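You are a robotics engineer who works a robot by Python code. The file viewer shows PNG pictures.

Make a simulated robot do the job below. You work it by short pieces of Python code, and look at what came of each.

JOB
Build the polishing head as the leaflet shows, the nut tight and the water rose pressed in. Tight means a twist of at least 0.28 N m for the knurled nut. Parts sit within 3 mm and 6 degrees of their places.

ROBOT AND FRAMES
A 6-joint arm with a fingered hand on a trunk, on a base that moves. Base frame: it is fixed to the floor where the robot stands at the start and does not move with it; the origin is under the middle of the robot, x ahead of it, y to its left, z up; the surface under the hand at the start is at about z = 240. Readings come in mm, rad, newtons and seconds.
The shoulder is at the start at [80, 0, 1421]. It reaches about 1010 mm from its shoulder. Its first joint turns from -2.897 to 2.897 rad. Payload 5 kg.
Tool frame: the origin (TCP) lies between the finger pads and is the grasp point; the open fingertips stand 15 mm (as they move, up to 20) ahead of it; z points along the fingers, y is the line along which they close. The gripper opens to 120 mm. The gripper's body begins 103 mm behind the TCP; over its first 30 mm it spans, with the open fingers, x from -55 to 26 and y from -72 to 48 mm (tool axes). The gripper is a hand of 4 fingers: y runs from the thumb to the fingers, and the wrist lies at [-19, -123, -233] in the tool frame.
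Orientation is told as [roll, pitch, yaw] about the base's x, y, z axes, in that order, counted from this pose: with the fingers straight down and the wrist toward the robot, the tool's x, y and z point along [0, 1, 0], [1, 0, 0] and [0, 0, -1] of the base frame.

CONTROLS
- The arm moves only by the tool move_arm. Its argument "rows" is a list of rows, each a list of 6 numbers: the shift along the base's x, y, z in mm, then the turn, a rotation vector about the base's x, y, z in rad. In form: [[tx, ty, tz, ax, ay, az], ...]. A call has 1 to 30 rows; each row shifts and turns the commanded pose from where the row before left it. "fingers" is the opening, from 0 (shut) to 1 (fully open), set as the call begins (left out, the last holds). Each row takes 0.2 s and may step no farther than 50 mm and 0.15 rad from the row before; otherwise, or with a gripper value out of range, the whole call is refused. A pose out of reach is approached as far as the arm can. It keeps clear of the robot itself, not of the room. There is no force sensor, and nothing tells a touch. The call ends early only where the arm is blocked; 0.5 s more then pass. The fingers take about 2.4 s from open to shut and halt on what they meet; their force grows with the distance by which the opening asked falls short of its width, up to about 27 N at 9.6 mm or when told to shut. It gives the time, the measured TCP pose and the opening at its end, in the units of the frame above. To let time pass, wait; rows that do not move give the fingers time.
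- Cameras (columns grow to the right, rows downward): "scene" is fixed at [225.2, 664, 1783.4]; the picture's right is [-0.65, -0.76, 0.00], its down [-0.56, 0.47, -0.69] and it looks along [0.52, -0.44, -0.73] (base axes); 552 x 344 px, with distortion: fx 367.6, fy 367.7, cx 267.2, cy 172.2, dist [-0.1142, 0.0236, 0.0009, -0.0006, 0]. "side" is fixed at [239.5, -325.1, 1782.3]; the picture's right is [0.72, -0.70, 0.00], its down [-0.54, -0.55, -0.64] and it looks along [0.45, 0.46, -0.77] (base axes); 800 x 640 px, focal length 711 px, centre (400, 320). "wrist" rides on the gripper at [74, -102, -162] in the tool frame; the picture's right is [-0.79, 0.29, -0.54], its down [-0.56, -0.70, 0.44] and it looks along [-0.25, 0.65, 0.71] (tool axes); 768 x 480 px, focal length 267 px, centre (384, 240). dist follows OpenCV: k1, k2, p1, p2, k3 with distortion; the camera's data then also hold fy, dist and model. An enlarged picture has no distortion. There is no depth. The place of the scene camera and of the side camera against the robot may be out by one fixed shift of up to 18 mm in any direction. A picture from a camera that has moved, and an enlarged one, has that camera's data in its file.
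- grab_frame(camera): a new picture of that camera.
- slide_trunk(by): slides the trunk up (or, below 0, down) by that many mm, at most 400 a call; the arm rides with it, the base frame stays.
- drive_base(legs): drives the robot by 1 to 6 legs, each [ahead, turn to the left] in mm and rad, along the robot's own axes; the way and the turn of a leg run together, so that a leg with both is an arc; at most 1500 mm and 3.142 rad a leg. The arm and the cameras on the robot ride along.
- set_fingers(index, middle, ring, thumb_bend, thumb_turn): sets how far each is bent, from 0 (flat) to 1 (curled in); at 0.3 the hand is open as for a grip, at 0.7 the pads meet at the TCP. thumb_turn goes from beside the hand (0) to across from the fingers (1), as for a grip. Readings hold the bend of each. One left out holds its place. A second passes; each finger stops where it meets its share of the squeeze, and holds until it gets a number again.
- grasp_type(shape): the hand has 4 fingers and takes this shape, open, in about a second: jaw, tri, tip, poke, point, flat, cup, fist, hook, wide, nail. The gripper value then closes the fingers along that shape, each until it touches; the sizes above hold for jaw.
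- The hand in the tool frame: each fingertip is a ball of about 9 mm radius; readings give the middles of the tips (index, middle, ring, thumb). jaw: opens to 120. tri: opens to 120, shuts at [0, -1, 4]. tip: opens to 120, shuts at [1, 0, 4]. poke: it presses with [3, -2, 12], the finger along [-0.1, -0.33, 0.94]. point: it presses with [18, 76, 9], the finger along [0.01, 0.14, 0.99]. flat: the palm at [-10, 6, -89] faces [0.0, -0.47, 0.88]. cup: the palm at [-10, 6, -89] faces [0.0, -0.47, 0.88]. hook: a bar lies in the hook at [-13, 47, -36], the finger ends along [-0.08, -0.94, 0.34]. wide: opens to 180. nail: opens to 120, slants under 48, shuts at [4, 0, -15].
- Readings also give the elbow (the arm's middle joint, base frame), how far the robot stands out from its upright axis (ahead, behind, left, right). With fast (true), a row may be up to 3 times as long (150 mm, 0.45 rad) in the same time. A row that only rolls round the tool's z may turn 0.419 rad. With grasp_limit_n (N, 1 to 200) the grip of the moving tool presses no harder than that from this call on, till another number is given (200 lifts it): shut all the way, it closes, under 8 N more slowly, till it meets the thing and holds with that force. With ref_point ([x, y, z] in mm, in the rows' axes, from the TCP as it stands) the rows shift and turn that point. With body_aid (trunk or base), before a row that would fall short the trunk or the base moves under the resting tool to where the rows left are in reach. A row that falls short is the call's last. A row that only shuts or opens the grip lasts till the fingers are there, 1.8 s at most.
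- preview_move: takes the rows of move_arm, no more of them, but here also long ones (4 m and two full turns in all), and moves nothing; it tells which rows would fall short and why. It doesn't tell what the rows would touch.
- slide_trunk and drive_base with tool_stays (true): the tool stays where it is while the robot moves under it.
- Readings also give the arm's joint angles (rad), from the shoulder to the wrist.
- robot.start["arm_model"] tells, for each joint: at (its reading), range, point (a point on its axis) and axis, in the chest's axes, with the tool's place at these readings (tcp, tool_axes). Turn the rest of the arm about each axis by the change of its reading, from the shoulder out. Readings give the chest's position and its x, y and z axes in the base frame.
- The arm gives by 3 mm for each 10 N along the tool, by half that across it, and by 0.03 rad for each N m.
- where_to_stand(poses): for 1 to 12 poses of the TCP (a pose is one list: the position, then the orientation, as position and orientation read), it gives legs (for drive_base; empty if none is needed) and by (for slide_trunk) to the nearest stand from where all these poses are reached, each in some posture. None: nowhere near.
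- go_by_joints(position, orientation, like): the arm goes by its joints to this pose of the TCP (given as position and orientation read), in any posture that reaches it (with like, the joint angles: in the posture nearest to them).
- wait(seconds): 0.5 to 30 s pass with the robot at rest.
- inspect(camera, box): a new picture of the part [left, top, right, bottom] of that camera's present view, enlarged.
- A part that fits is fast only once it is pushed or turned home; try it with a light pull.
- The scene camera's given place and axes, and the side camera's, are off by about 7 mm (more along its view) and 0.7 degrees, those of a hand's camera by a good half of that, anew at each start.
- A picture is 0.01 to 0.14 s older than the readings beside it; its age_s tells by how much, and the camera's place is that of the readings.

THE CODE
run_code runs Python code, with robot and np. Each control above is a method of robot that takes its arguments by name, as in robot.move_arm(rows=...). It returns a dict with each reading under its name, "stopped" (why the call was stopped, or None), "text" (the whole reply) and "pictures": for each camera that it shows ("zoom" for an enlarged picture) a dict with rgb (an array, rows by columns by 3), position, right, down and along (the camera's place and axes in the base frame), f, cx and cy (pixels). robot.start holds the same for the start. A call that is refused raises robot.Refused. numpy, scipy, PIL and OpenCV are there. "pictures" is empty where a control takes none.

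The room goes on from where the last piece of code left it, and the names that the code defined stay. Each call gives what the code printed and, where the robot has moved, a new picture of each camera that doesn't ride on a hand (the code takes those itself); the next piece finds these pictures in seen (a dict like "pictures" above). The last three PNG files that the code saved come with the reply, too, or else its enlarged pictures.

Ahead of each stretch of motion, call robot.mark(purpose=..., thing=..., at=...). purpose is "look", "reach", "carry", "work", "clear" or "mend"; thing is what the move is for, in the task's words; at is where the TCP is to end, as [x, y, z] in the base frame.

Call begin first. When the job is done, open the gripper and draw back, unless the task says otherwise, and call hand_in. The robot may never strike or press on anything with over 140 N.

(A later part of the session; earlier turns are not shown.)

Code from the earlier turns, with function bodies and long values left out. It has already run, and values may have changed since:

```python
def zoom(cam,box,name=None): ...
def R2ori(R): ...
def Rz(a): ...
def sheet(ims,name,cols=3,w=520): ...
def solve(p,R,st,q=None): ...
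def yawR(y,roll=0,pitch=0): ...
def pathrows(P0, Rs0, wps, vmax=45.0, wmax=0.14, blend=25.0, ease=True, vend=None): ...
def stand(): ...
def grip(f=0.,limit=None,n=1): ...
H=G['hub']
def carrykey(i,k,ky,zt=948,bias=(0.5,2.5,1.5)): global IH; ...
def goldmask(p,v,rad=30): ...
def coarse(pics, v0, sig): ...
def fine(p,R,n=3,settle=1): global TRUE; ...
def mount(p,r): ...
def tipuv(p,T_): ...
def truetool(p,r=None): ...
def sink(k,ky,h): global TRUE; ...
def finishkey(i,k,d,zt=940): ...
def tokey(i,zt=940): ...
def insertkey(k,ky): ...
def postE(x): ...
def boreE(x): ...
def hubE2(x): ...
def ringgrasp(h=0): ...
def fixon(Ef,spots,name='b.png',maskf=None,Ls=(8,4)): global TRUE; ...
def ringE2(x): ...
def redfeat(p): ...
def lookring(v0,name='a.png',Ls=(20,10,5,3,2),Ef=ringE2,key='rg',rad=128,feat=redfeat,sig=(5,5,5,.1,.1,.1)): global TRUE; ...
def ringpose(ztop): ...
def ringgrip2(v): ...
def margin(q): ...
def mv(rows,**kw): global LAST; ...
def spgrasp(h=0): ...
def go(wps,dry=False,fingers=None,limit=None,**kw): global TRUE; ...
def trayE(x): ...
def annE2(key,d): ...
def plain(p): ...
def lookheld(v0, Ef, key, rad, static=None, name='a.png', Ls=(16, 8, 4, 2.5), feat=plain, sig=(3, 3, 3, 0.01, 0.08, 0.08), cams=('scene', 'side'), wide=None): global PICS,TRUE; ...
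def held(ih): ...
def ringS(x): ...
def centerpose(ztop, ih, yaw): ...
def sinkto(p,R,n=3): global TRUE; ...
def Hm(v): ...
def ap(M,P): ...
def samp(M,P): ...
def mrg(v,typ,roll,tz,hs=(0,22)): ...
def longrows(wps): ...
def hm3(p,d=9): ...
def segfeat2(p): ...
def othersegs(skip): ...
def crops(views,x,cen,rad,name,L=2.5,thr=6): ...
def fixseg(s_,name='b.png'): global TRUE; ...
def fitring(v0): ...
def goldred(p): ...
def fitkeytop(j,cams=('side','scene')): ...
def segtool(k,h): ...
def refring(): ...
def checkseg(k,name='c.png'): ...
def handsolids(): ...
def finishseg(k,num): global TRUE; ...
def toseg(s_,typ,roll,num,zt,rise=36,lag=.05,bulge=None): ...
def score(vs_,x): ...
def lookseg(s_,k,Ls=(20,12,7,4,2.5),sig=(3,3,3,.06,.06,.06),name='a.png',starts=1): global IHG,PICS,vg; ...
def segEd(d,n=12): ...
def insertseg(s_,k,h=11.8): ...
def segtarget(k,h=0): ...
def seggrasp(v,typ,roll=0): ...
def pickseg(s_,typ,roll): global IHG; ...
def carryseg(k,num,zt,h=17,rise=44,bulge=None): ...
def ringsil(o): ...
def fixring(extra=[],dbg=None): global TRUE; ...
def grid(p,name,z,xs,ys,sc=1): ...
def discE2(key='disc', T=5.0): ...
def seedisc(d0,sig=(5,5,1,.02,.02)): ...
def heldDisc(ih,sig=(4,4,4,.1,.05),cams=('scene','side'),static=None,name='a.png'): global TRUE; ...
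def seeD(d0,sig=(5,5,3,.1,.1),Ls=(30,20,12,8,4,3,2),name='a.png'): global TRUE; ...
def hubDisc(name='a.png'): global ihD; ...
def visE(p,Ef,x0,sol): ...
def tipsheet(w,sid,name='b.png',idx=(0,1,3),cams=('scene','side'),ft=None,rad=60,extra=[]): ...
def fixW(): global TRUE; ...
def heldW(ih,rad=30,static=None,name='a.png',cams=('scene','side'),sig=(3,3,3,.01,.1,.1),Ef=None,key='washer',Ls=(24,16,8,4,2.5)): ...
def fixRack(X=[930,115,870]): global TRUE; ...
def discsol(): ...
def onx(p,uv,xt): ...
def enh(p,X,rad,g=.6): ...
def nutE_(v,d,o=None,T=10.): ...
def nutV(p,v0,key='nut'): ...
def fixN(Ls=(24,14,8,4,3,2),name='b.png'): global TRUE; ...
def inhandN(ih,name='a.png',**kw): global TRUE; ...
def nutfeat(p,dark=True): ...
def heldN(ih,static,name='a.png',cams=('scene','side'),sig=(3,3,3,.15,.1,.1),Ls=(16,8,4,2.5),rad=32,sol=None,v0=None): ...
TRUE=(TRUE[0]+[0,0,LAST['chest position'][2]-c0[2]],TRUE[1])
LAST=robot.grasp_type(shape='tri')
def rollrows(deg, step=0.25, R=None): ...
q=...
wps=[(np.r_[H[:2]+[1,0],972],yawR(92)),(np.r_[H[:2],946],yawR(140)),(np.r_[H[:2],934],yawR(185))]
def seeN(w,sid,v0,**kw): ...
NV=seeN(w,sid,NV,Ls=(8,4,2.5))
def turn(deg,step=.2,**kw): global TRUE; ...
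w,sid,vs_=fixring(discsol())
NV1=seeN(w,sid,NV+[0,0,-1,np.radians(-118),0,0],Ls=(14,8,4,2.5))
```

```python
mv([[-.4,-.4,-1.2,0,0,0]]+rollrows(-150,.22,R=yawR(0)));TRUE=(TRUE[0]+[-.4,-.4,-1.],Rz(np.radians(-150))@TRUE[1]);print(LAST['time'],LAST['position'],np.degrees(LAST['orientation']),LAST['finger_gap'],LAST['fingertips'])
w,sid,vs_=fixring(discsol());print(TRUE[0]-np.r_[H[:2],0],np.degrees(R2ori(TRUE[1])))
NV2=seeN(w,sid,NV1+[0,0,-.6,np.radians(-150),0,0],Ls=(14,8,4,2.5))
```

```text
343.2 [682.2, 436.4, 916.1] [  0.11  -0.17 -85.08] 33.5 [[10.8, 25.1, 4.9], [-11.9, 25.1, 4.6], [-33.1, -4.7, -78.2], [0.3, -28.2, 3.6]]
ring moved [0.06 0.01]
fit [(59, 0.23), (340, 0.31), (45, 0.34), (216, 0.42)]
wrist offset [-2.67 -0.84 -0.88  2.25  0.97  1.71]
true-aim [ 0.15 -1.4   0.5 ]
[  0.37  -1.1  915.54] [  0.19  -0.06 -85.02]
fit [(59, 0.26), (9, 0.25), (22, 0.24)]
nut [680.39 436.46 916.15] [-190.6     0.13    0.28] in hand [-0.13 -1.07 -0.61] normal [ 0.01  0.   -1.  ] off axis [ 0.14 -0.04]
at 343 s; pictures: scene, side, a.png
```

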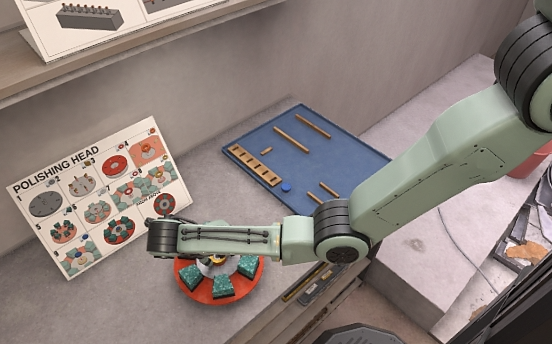

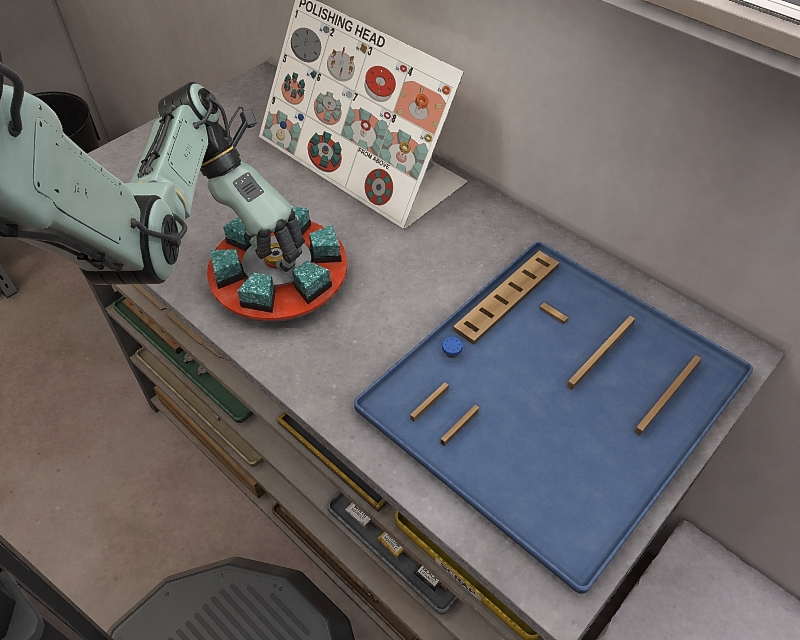

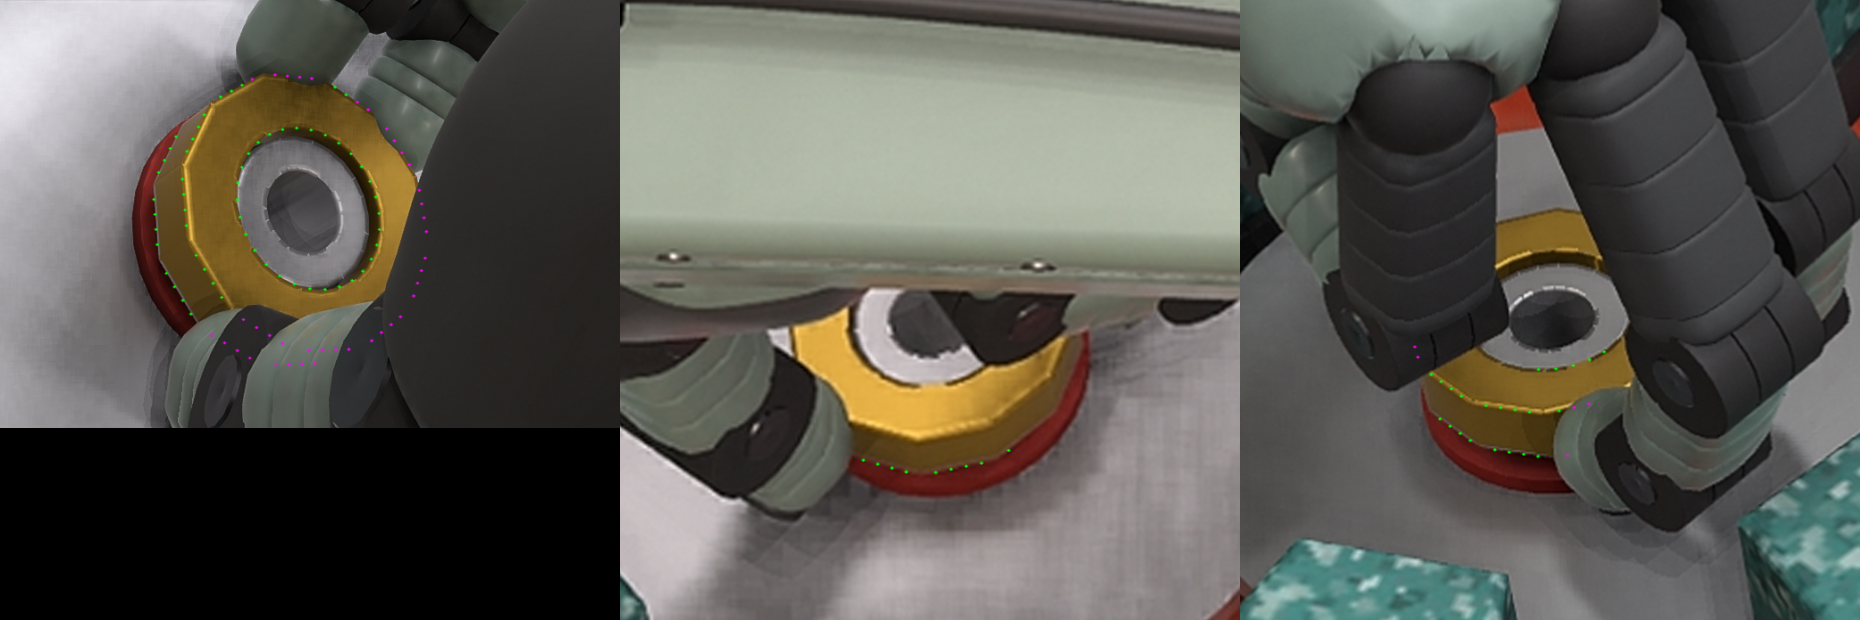

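```python
def back(deg=270,z=915.8,corr=(0,0)):
    global TRUE
    robot.mark(purpose='reach',thing='knurled nut',at=[680.25,436.5,float(z)])
    d=np.r_[H[:2]+corr,z]-TRUE[0]
    rows=[[0]*6,[0,0,7.,0,0,0]]+rollrows(deg,.26,R=yawR(0))+[[float(d[0]),float(d[1]),float(d[2]-7)*.6,0,0,0],[0,0,float(d[2]-7)*.4,0,0,0]]
    pv=robot.preview_move(rows=rows)['text']
    if 'every row is in reach' not in pv: print(pv);raise RuntimeError('not moved')
    mv(rows,fingers=56/120);TRUE=(TRUE[0]+d,Rz(np.radians(deg))@TRUE[1]);print('back n',len(rows),'t',LAST['time'],LAST['position'],np.degrees(LAST['orientation']),LAST['finger_gap'])
def look(v0,**kw):
    w,sid,vs_=fixring(discsol());print('tool',TRUE[0]-np.r_[H[:2],0],np.degrees(R2ori(TRUE[1])))
    return seeN(w,sid,v0,Ls=(14,8,4,2.5),**kw)
back(270,915.8,corr=(0,.5))
NV3=look(NV2)
```

```text
back n 25 t 349.7 [681.8, 437.8, 915.9] [  -0.06   -0.06 -175.21] 56.2
ring moved [-0.03 -0.04]
fit [(62, 0.17), (322, 0.44), (44, 0.26), (193, 0.35)]
wrist offset [-1.08  0.59 -1.74  1.76  3.15  1.42]
true-aim [-1.25  0.75  0.18]
tool [ -1.25   1.25 915.98] [  -0.21   -0.28 -175.16]
fit [(81, 0.26), (98, 0.18)]
nut [680.32 436.67 916.18] [-190.82    0.2     0.05] in hand [ 1.19 -1.22 -0.21] normal [-0.  0. -1.] off axis [0.07 0.17]
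at 350 s; pictures: scene, side, a.png
```

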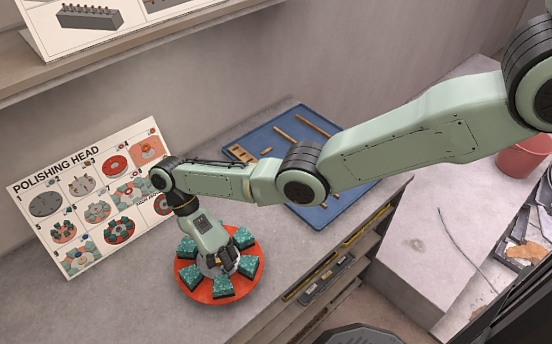

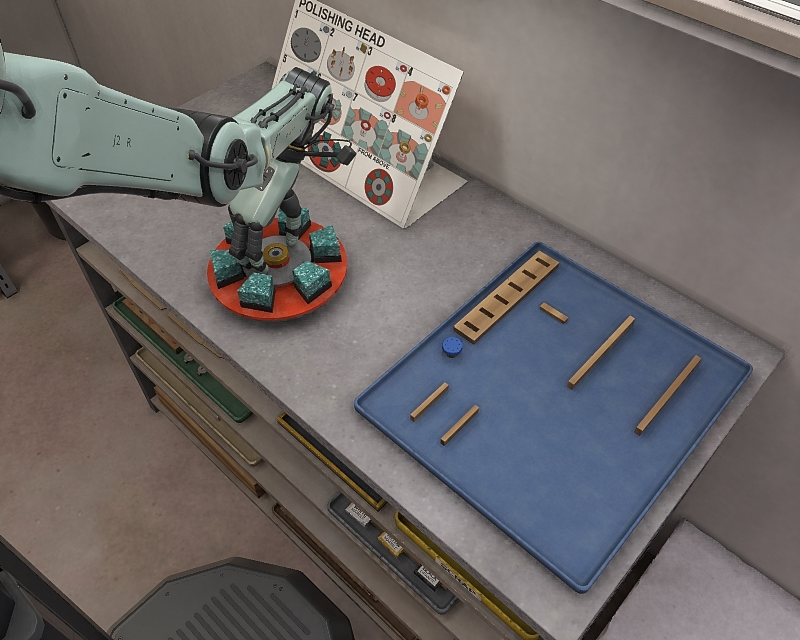

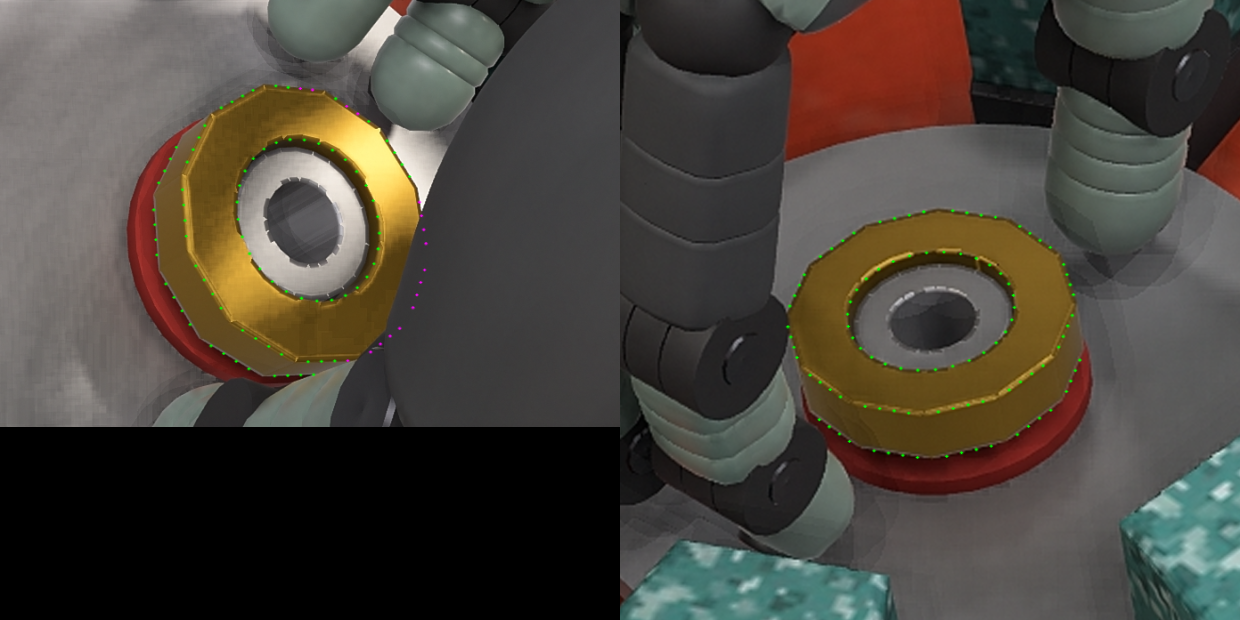

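```python
def stroke(deg=-270,d=(0,0,0),limit=16,step=.24):
    global TRUE
    robot.mark(purpose='work',thing='knurled nut',at=[680.25,436.5,float(TRUE[0][2]+d[2])])
    rows=([[float(a) for a in d]+[0,0,0]] if np.any(d) else [])+[[0]*6]+rollrows(deg,step,R=yawR(0))
    pv=robot.preview_move(rows=rows)['text']
    if 'every row is in reach' not in pv: print(pv);raise RuntimeError('not moved')
    mv(rows,fingers=0.,grasp_limit_n=limit);TRUE=(TRUE[0]+d,Rz(np.radians(deg))@TRUE[1]);print('stroke n',len(rows),'t',LAST['time'],LAST['position'],np.degrees(LAST['orientation']),LAST['finger_gap'],LAST['fingertips'])
    if LAST['stopped']: raise RuntimeError('stopped')
def back2(deg=270,dz=0):
    global TRUE
    robot.mark(purpose='reach',thing='knurled nut',at=[680.25,436.5,float(TRUE[0][2]+dz)])
    rows=[[0]*6,[0,0,7.,0,0,0]]+rollrows(deg,.3,R=yawR(0))+[[0,0,(dz-7)*.6,0,0,0],[0,0,(dz-7)*.4,0,0,0]]
    pv=robot.preview_move(rows=rows)['text']
    if 'every row is in reach' not in pv: print(pv);raise RuntimeError('not moved')
    mv(rows,fingers=56/120);TRUE=(TRUE[0]+[0,0,dz],Rz(np.radians(deg))@TRUE[1]);print('back n',len(rows),'t',LAST['time'],LAST['position'],np.degrees(LAST['orientation']),LAST['finger_gap'])
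    if LAST['stopped']: raise RuntimeError('stopped')
stroke(-270,(.5,-1.1,-.5))
NV4=look(NV3+[0,0,-1.1,np.radians(-268),0,0],name='b.png')
assert 914.4<NV4[2]<915.6
back2(270)
NV5=look(NV4)
```

```text
stroke n 24 t 355.1 [682.1, 436.5, 916.5] [  0.34   0.23 -85.03] 34.3 [[10.9, 24.8, 5.4], [-11.8, 24.5, 4.2], [-33.6, -4.4, -78.5], [-0.2, -29.1, 2.8]]
ring moved [0.03 0.04]
fit [(59, 0.21), (339, 0.31), (45, 0.33), (213, 0.46)]
wrist offset [-2.24 -0.45 -1.26  4.21  0.25  0.48]
true-aim [ 1.36 -1.27 -0.25]
tool [  0.61  -1.11 915.23] [  0.3    0.28 -85.02]
fit [(59, 0.51), (14, 0.07), (21, 0.21)]
nut [680.43 436.53 915.22] [-454.42    0.79   -0.14] in hand [-0.33 -1.18  0.02] normal [ 0.    0.01 -1.  ] off axis [0.18 0.03]
back n 22 t 361.3 [680.1, 438.3, 915.2] [  -0.11    0.   -175.33] 56.3
ring moved [ 0.01 -0.05]
fit [(63, 0.17), (312, 0.46), (42, 0.3), (183, 0.57)]
wrist offset [-1.64  0.8  -0.99  0.23  2.98  0.43]
true-aim [-1.4   2.09  0.41]
tool [ -0.79   0.98 915.64] [  -0.21   -0.17 -175.26]
fit [(82, 0.34), (97, 0.34)]
nut [680.3  436.78 915.04] [-454.94    0.17   -0.1 ] in hand [ 0.77 -0.78  0.59] normal [-0.  0. -1.] off axis [0.05 0.28]
at 361 s; pictures: scene, side, b.png, a.png
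```

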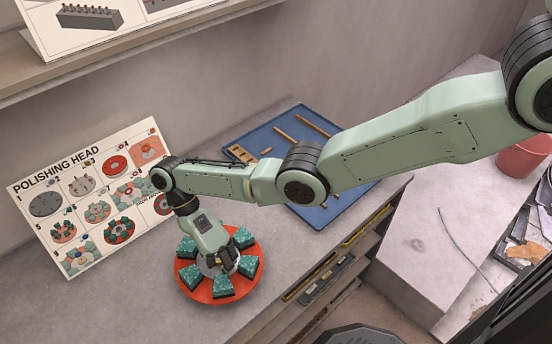

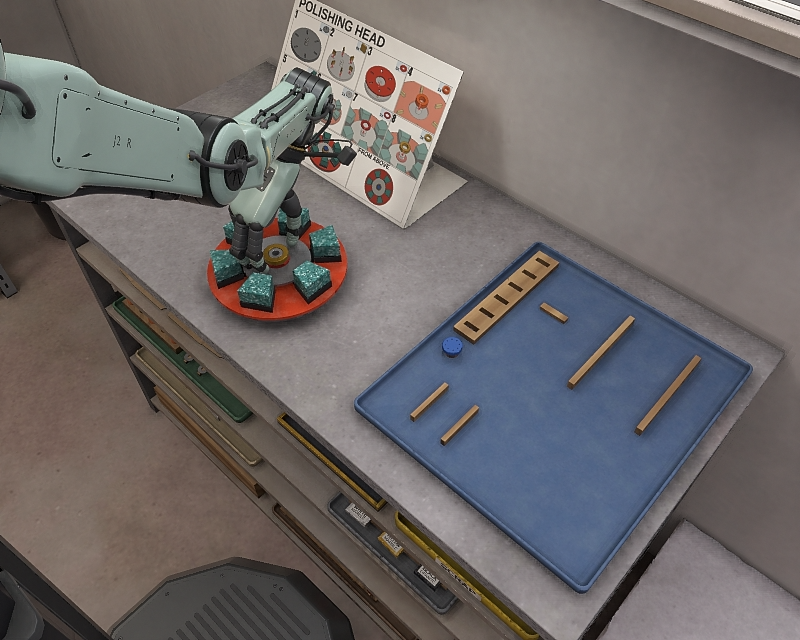

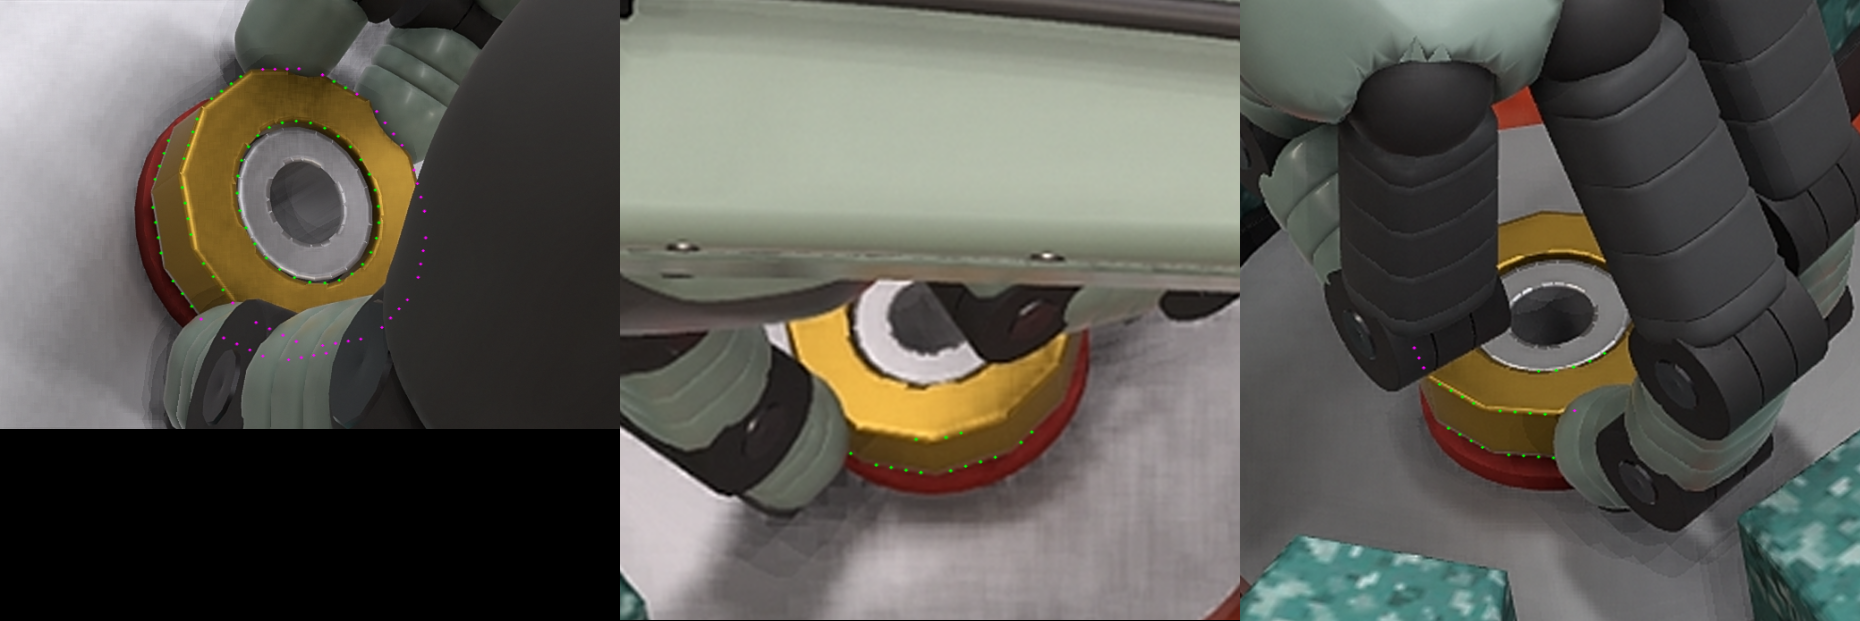

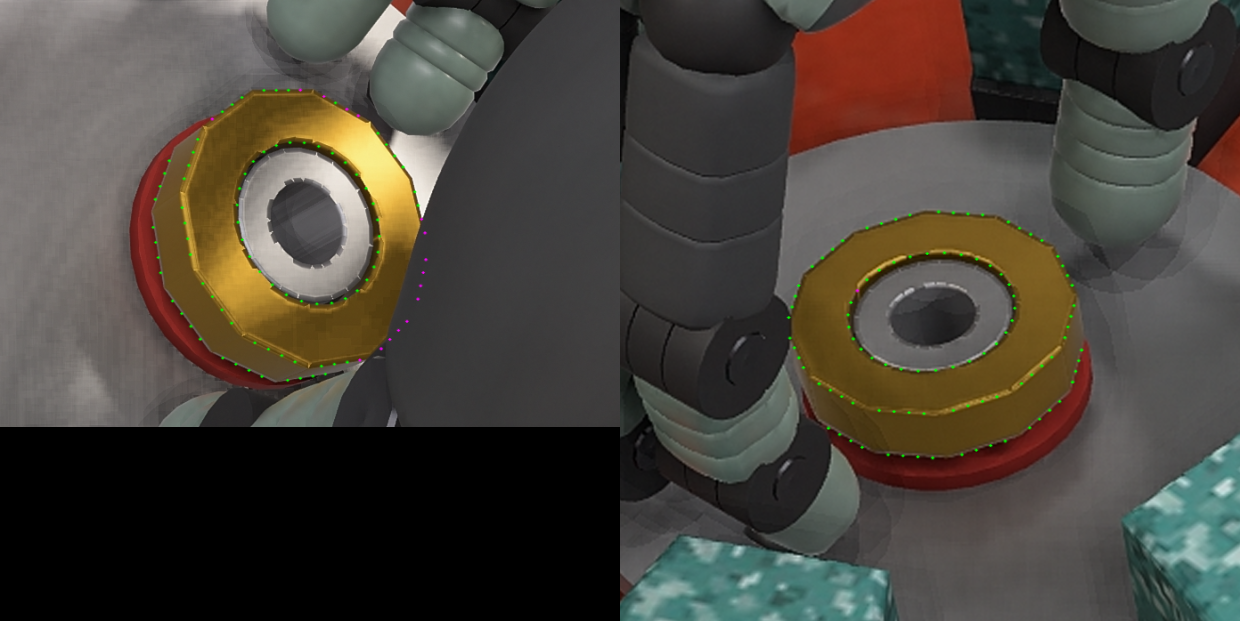

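```python
stroke(-270)
NV6=look(NV5+[0,0,-1.1,np.radians(-266),0,0],name='b.png')
assert 913.3<NV6[2]<914.5
back2(270,-.4)
NV7=look(NV6,name='c.png')
stroke(-270)
NV8=look(NV7+[0,0,-1.1,np.radians(-266),0,0],name='a.png')
```

```text
stroke n 23 t 366.9 [680.9, 436.1, 915.6] [  0.17  -0.17 -85.31] 33.8 [[10.4, 26.0, 4.7], [-12.0, 24.8, 5.1], [-33.2, -5.0, -78.3], [-1.0, -29.4, 3.2]]
ring moved [0.   0.02]
fit [(59, 0.24), (341, 0.29), (45, 0.33), (214, 0.44)]
wrist offset [-2.77 -0.66 -0.79  5.38  0.81  3.24]
true-aim [ 0.54 -2.33 -0.66]
tool [ -0.25  -1.35 914.98] [  0.18   0.04 -85.26]
fit [(63, 0.49), (8, 0.09), (21, 0.39)]
nut [680.41 436.71 914.27] [-724.      1.39   -1.16] in hand [ 0.54 -1.53  0.71] normal [-0.02  0.02 -1.  ] off axis [0.16 0.22]
back n 22 t 373.2 [682.9, 435.8, 916.4] [   0.17    0.06 -175.1 ] 55.6
ring moved [-0.   -0.02]
fit [(63, 0.18), (333, 0.45), (41, 0.32), (194, 0.63)]
wrist offset [-1.86  0.01 -0.92 -1.45  1.67  1.45]
true-aim [0.75 1.6  0.2 ]
tool [  0.5    0.25 914.78] [   0.14   -0.01 -175.05]
fit [(84, 0.49), (95, 0.4)]
nut [680.31 436.76 913.84] [-723.94   -0.19   -0.36] in hand [-0.05  0.44  0.95] normal [-0.    0.01 -1.  ] off axis [0.06 0.26]
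stroke n 23 t 379.3 [682.9, 436.3, 915.3] [  0.17   0.   -84.86] 34.7 [[11.1, 25.5, 5.5], [-12.6, 25.4, 4.0], [-33.4, -4.8, -77.9], [-0.5, -28.5, 2.2]]
ring moved [0.   0.02]
fit [(57, 0.23), (342, 0.32), (45, 0.35), (213, 0.42)]
wrist offset [-2.3  -2.06 -1.68  1.2   1.61  0.99]
true-aim [ 0.11 -0.93 -0.74]
tool [  0.61  -0.68 914.04] [  0.17   0.12 -84.76]
fit [(61, 0.51), (9, 0.27), (21, 0.13)]
nut [680.37 436.62 913.17] [-993.65    0.74   -0.62] in hand [-0.41 -0.84  0.87] normal [-0.01  0.01 -1.  ] off axis [0.12 0.12]
at 379 s; pictures: scene, side, b.png, c.png, a.png
```

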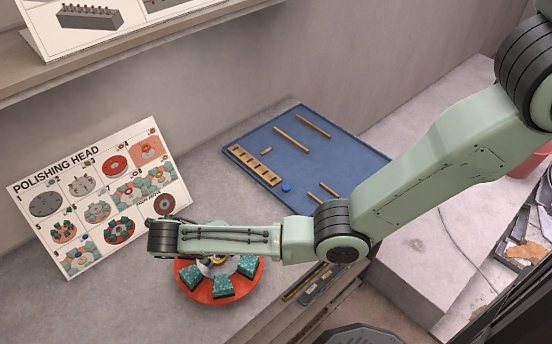

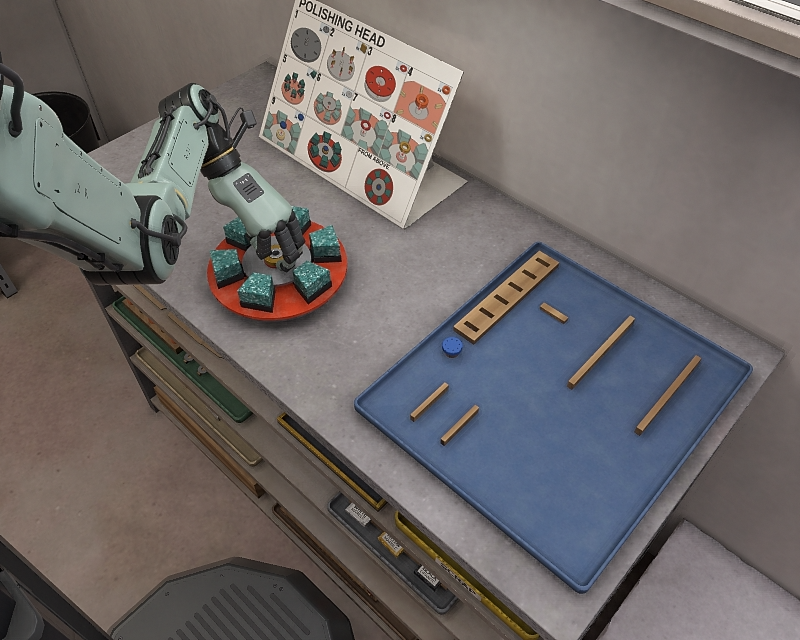

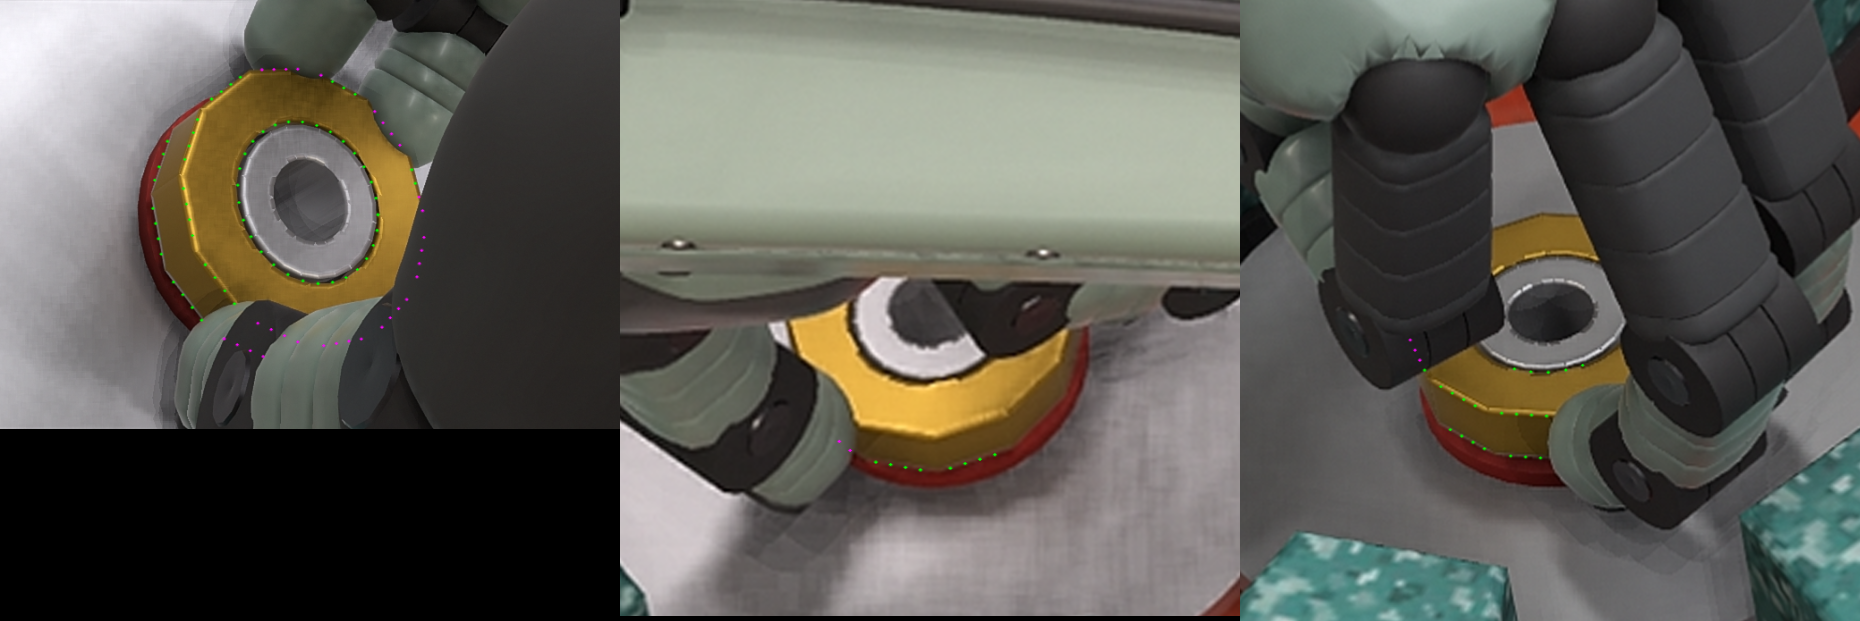

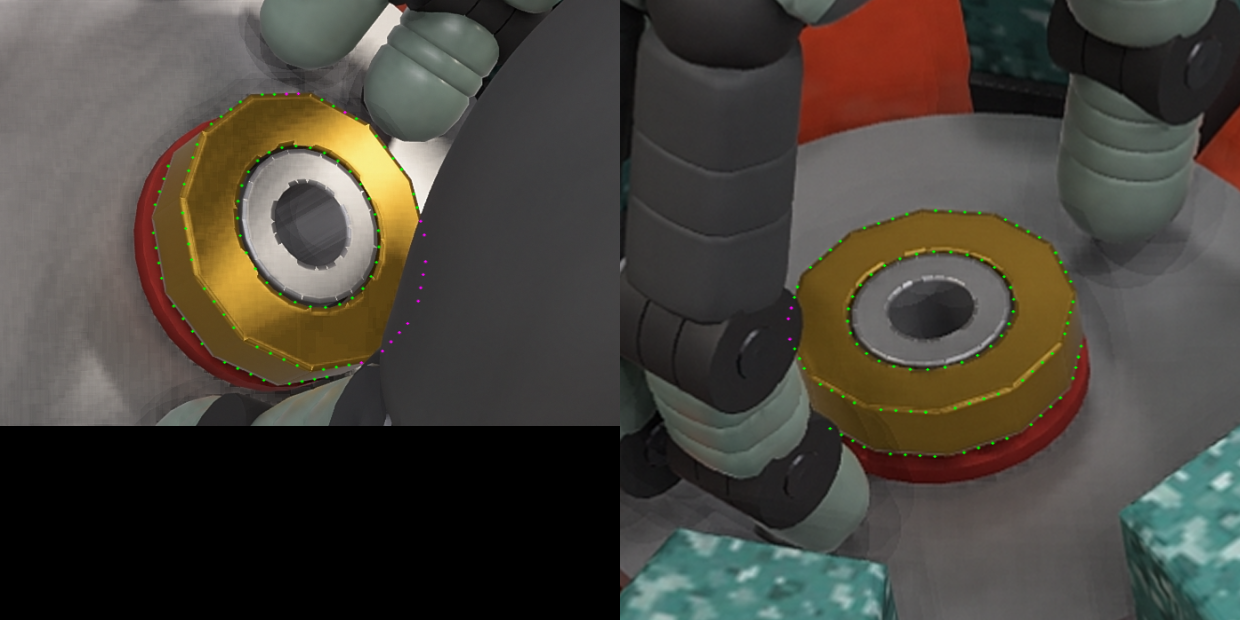

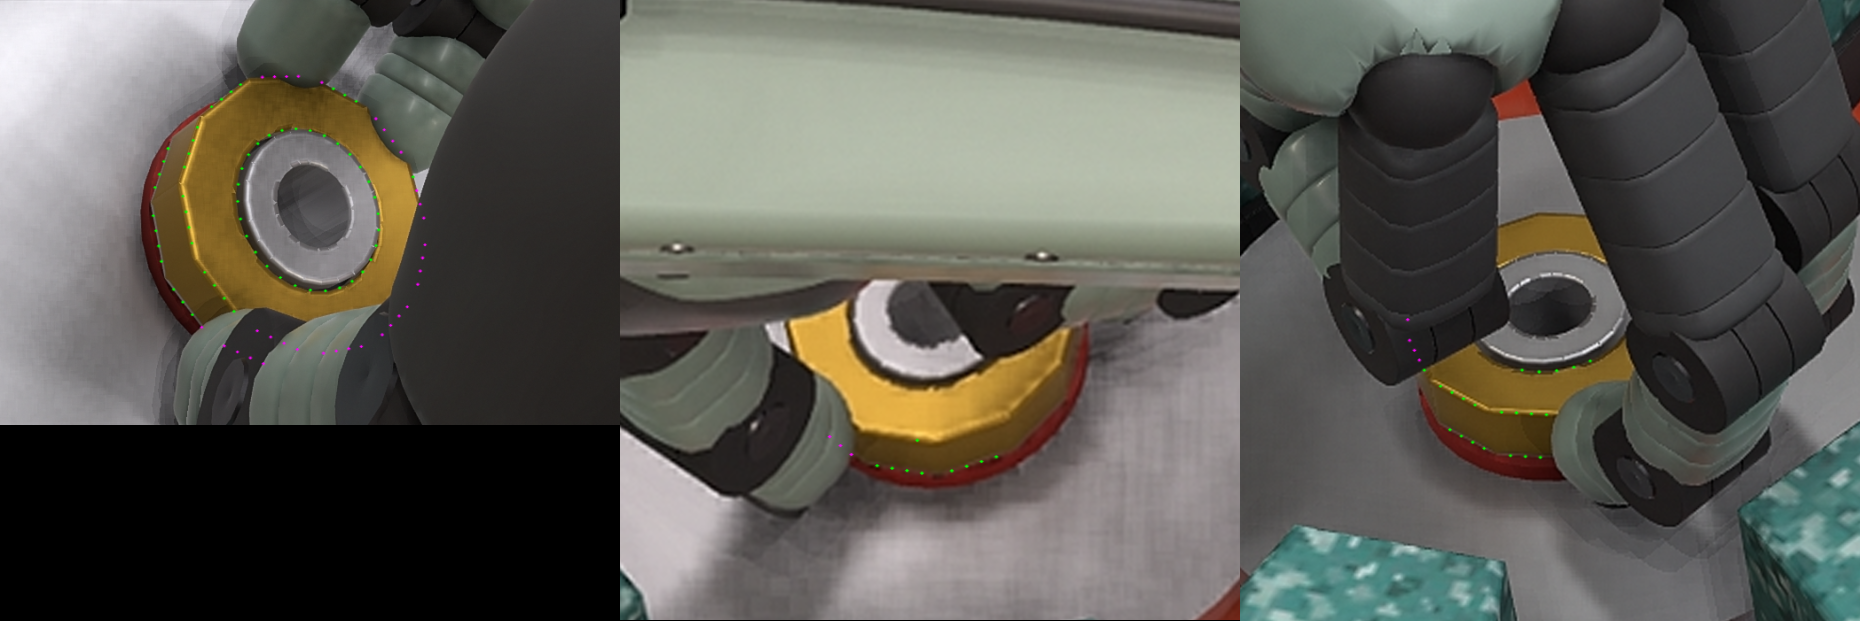

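```python
back2(270,0.)
NV9=look(NV8+[0,0,-.4,0,0,0],name='c.png');YH0=np.degrees(R2ori(TRUE[1])[2])%360
stroke(-150,limit=27)
NV10=look(NV9+[0,0,-.6,np.radians(-148),0,0],name='a.png');print('nut turned',np.degrees(NV10[3]-NV9[3]),'hand',np.degrees(R2ori(TRUE[1])[2])-YH0)
```

```text
back n 22 t 385.5 [682.1, 436.5, 914.8] [   0.06   -0.06 -174.98] 55.5
ring moved [-0.03 -0.04]
fit [(60, 0.18), (326, 0.5), (42, 0.27), (185, 0.65)]
wrist offset [-1.29  0.05  0.02 -2.54  3.25  2.02]
true-aim [-1.71  1.61  0.57]
tool [ -1.1    0.93 914.62] [   0.1    -0.32 -174.96]
fit [(84, 0.3), (98, 0.3)]
nut [680.35 436.79 912.87] [-993.42    0.03   -0.06] in hand [ 0.74 -1.15  1.74] normal [ 0.    0.01 -1.  ] off axis [0.1  0.29]
stroke n 15 t 389.6 [681.6, 436.7, 915.1] [ 0.06 -0.11 35.01] 31.3 [[11.7, 24.8, 4.9], [-11.5, 24.1, 4.8], [-33.8, -6.0, -78.3], [-0.3, -28.5, 2.7]]
ring moved [0.01 0.06]
fit [(60, 0.2), (328, 0.33), (46, 0.26), (217, 0.35)]
wrist offset [-1.45 -1.36 -0.83  1.11  0.43  3.58]
true-aim [ 2.33 -0.87 -0.6 ]
tool [  1.22   0.05 914.01] [ 0.16 -0.22 35.18]
fit [(54, 0.31), (81, 0.33), (39, 0.36)]
nut [680.24 436.51 912.7 ] [-1144.37     1.09    -0.66] in hand [ 0.67 -1.04  1.32] normal [-0.01 -0.02 -1.  ] off axis [-0.01  0.01]
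nut turned -150.94794214907813 hand -149.86285086416686
at 390 s; pictures: scene, side, c.png, a.png
```

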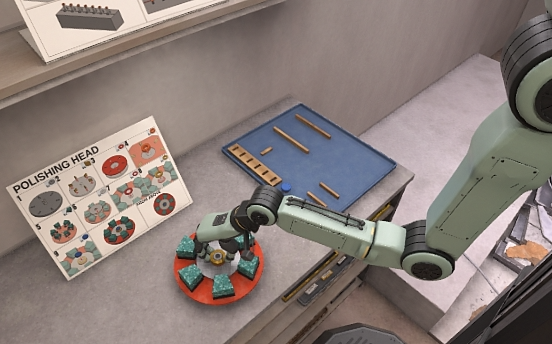

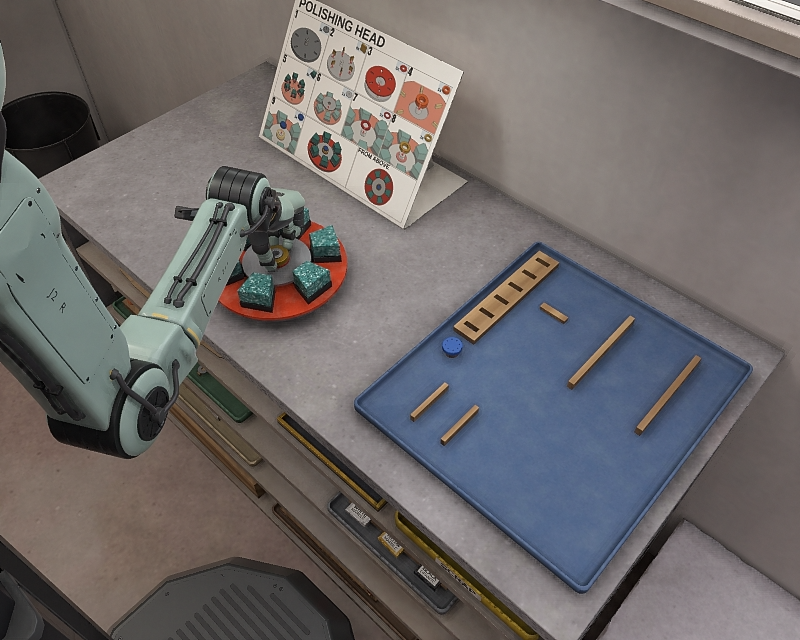

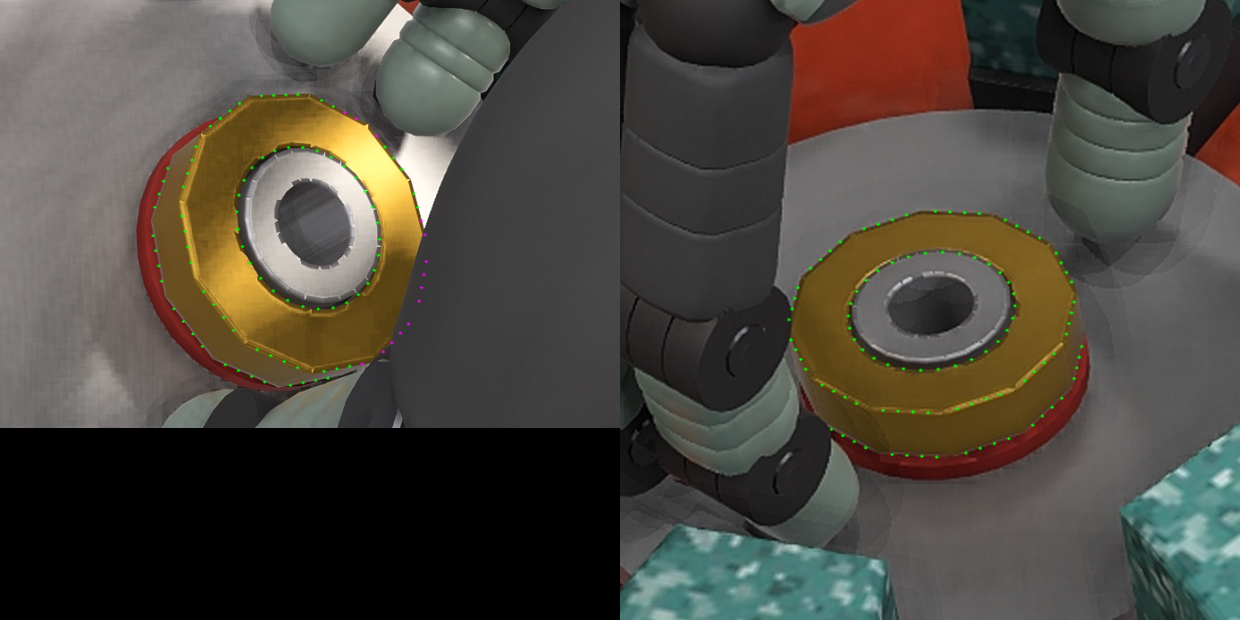

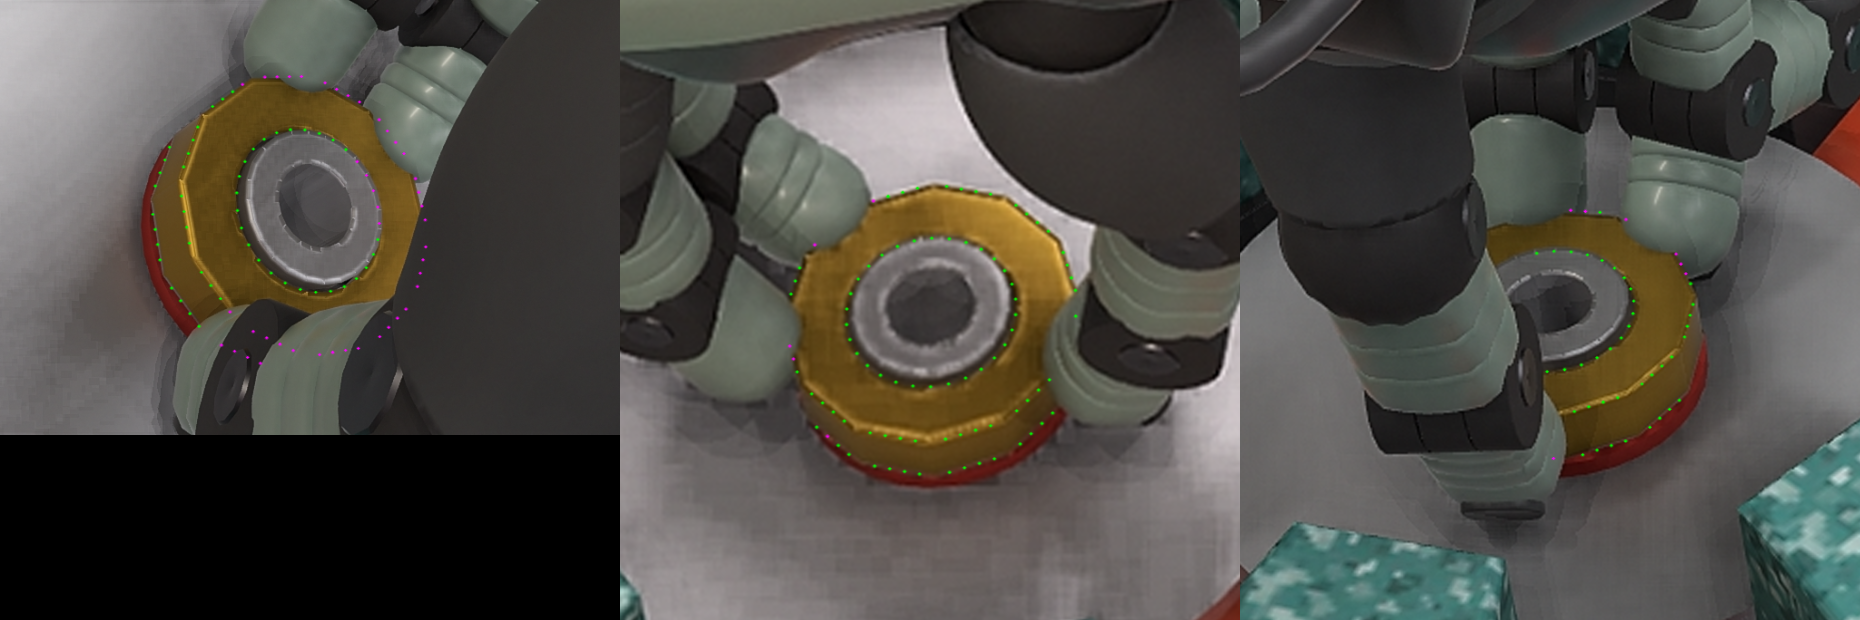

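```python
WB=[310,255,440,336];REF=zoom('wrist',WB);LAG0=np.degrees(NV10[3])-np.degrees(R2ori(TRUE[1])[2]);NVc=NV10.copy();YC=35.0
def step(deg,st=.12):
    global NVc,YC
    turn(deg,st);YC+=deg
    v=look(NVc+[0,0,deg/240,np.radians(deg+2),0,0],name='a.png');yh=np.degrees(R2ori(TRUE[1])[2])
    print('nut turned',np.degrees(v[3]-NVc[3]),'hand yaw',yh,'arm give deg',((yh-YC+180)%360-180),'lag in hand',(np.degrees(v[3])-yh-LAG0+15)%30-15);NVc=v
    B=zoom('wrist',WB);sheet([REF['rgb'],B['rgb']],'b.png',cols=2,w=700)
step(-55,.16)
```

```text
turn -55 n 9 t 391.6 [681.7, 436.7, 915.0] [  0.11  -0.11 -19.82] 30.3 [[11.7, 24.8, 4.9], [-11.5, 24.1, 4.8], [-33.8, -6.0, -78.3], [-0.2, -29.3, 2.3]]
ring moved [ 0.02 -0.03]
fit [(60, 0.14), (309, 0.29), (47, 0.18), (174, 0.28)]
wrist offset [-2.08 -0.4  -0.18 -1.66  1.02  2.07]
true-aim [ 0.17 -0.62  0.14]
tool [  1.39  -0.56 914.15] [  0.03  -0.07 -19.76]
fit [(53, 0.42), (66, 0.21)]
nut [680.45 436.55 912.24] [-1199.42     0.2     -0.79] in hand [ 0.18 -1.34  1.9 ] normal [-0.01 -0.01 -1.  ] off axis [0.19 0.06]
nut turned -55.05229142500425 hand yaw -19.755165416149502 arm give deg 0.24483458385049062 lag in hand -0.11797725761948641
at 392 s; pictures: scene, side, a.png, b.png
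```

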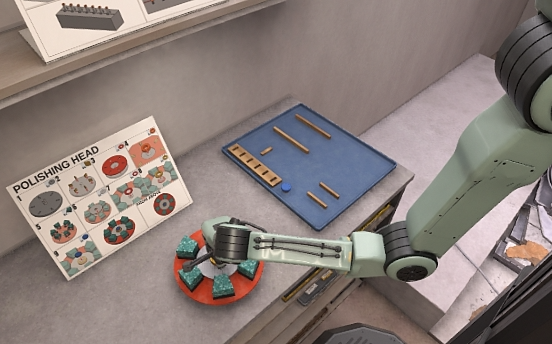

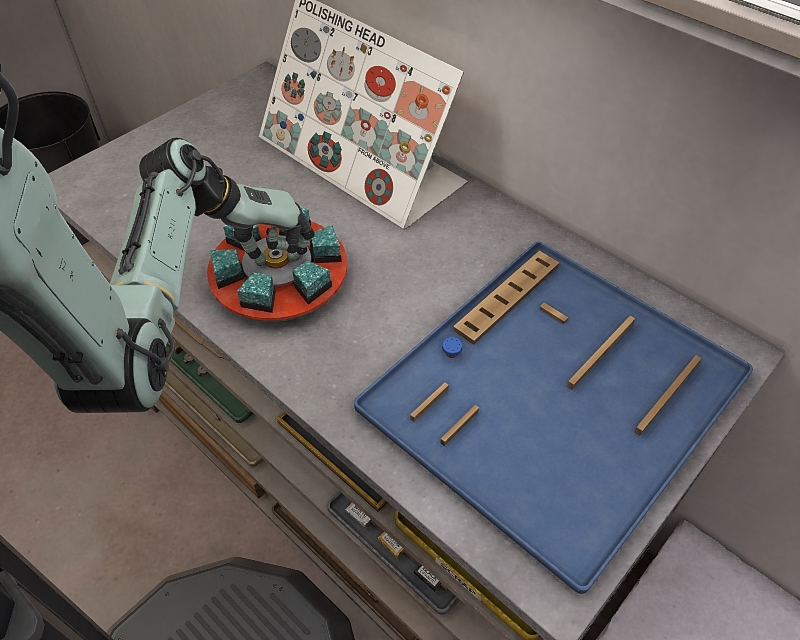

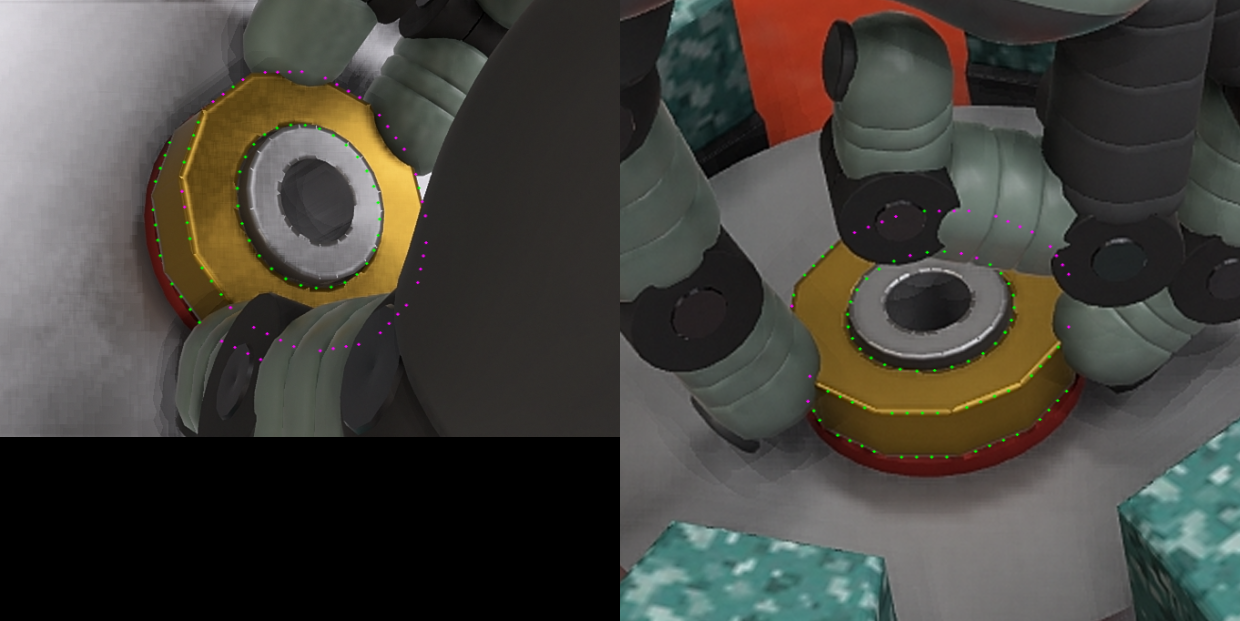

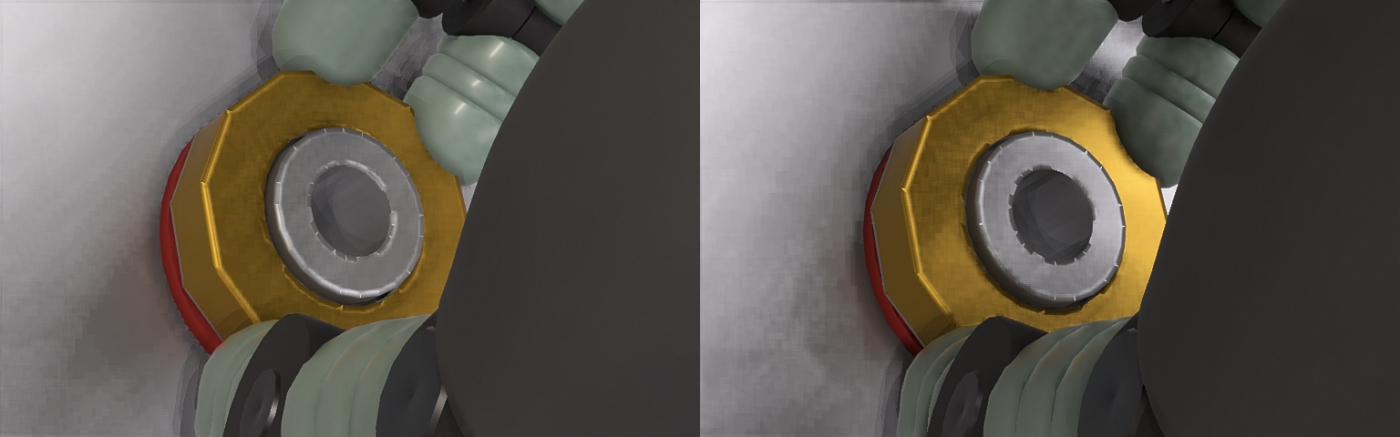

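```python
step(-55,.14)
```

```text
turn -55 n 10 t 393.8 [681.3, 436.6, 914.9] [  0.    -0.23 -74.83] 30.3 [[11.7, 24.8, 4.9], [-10.7, 24.1, 5.1], [-33.9, -5.7, -78.1], [-0.9, -28.2, 2.6]]
ring moved [0.01 0.01]
fit [(61, 0.21), (281, 0.37), (48, 0.3), (155, 0.41)]
wrist offset [-1.26 -1.09 -0.81  0.91  3.77 -0.28]
true-aim [-1.04 -0.58 -0.25]
tool [  0.36  -1.15 913.9 ] [ -0.08  -0.2  -74.89]
fit [(55, 0.51), (34, 0.13)]
nut [680.36 436.59 912.02] [-1253.33     0.32    -0.71] in hand [ 0.09 -1.27  1.88] normal [-0.01  0.01 -1.  ] off axis [0.11 0.09]
nut turned -53.9025804868086 hand yaw -74.88640659497004 arm give deg 0.11359340502997384 lag in hand 1.1106834343922856
at 394 s; pictures: scene, side, a.png, b.png
```

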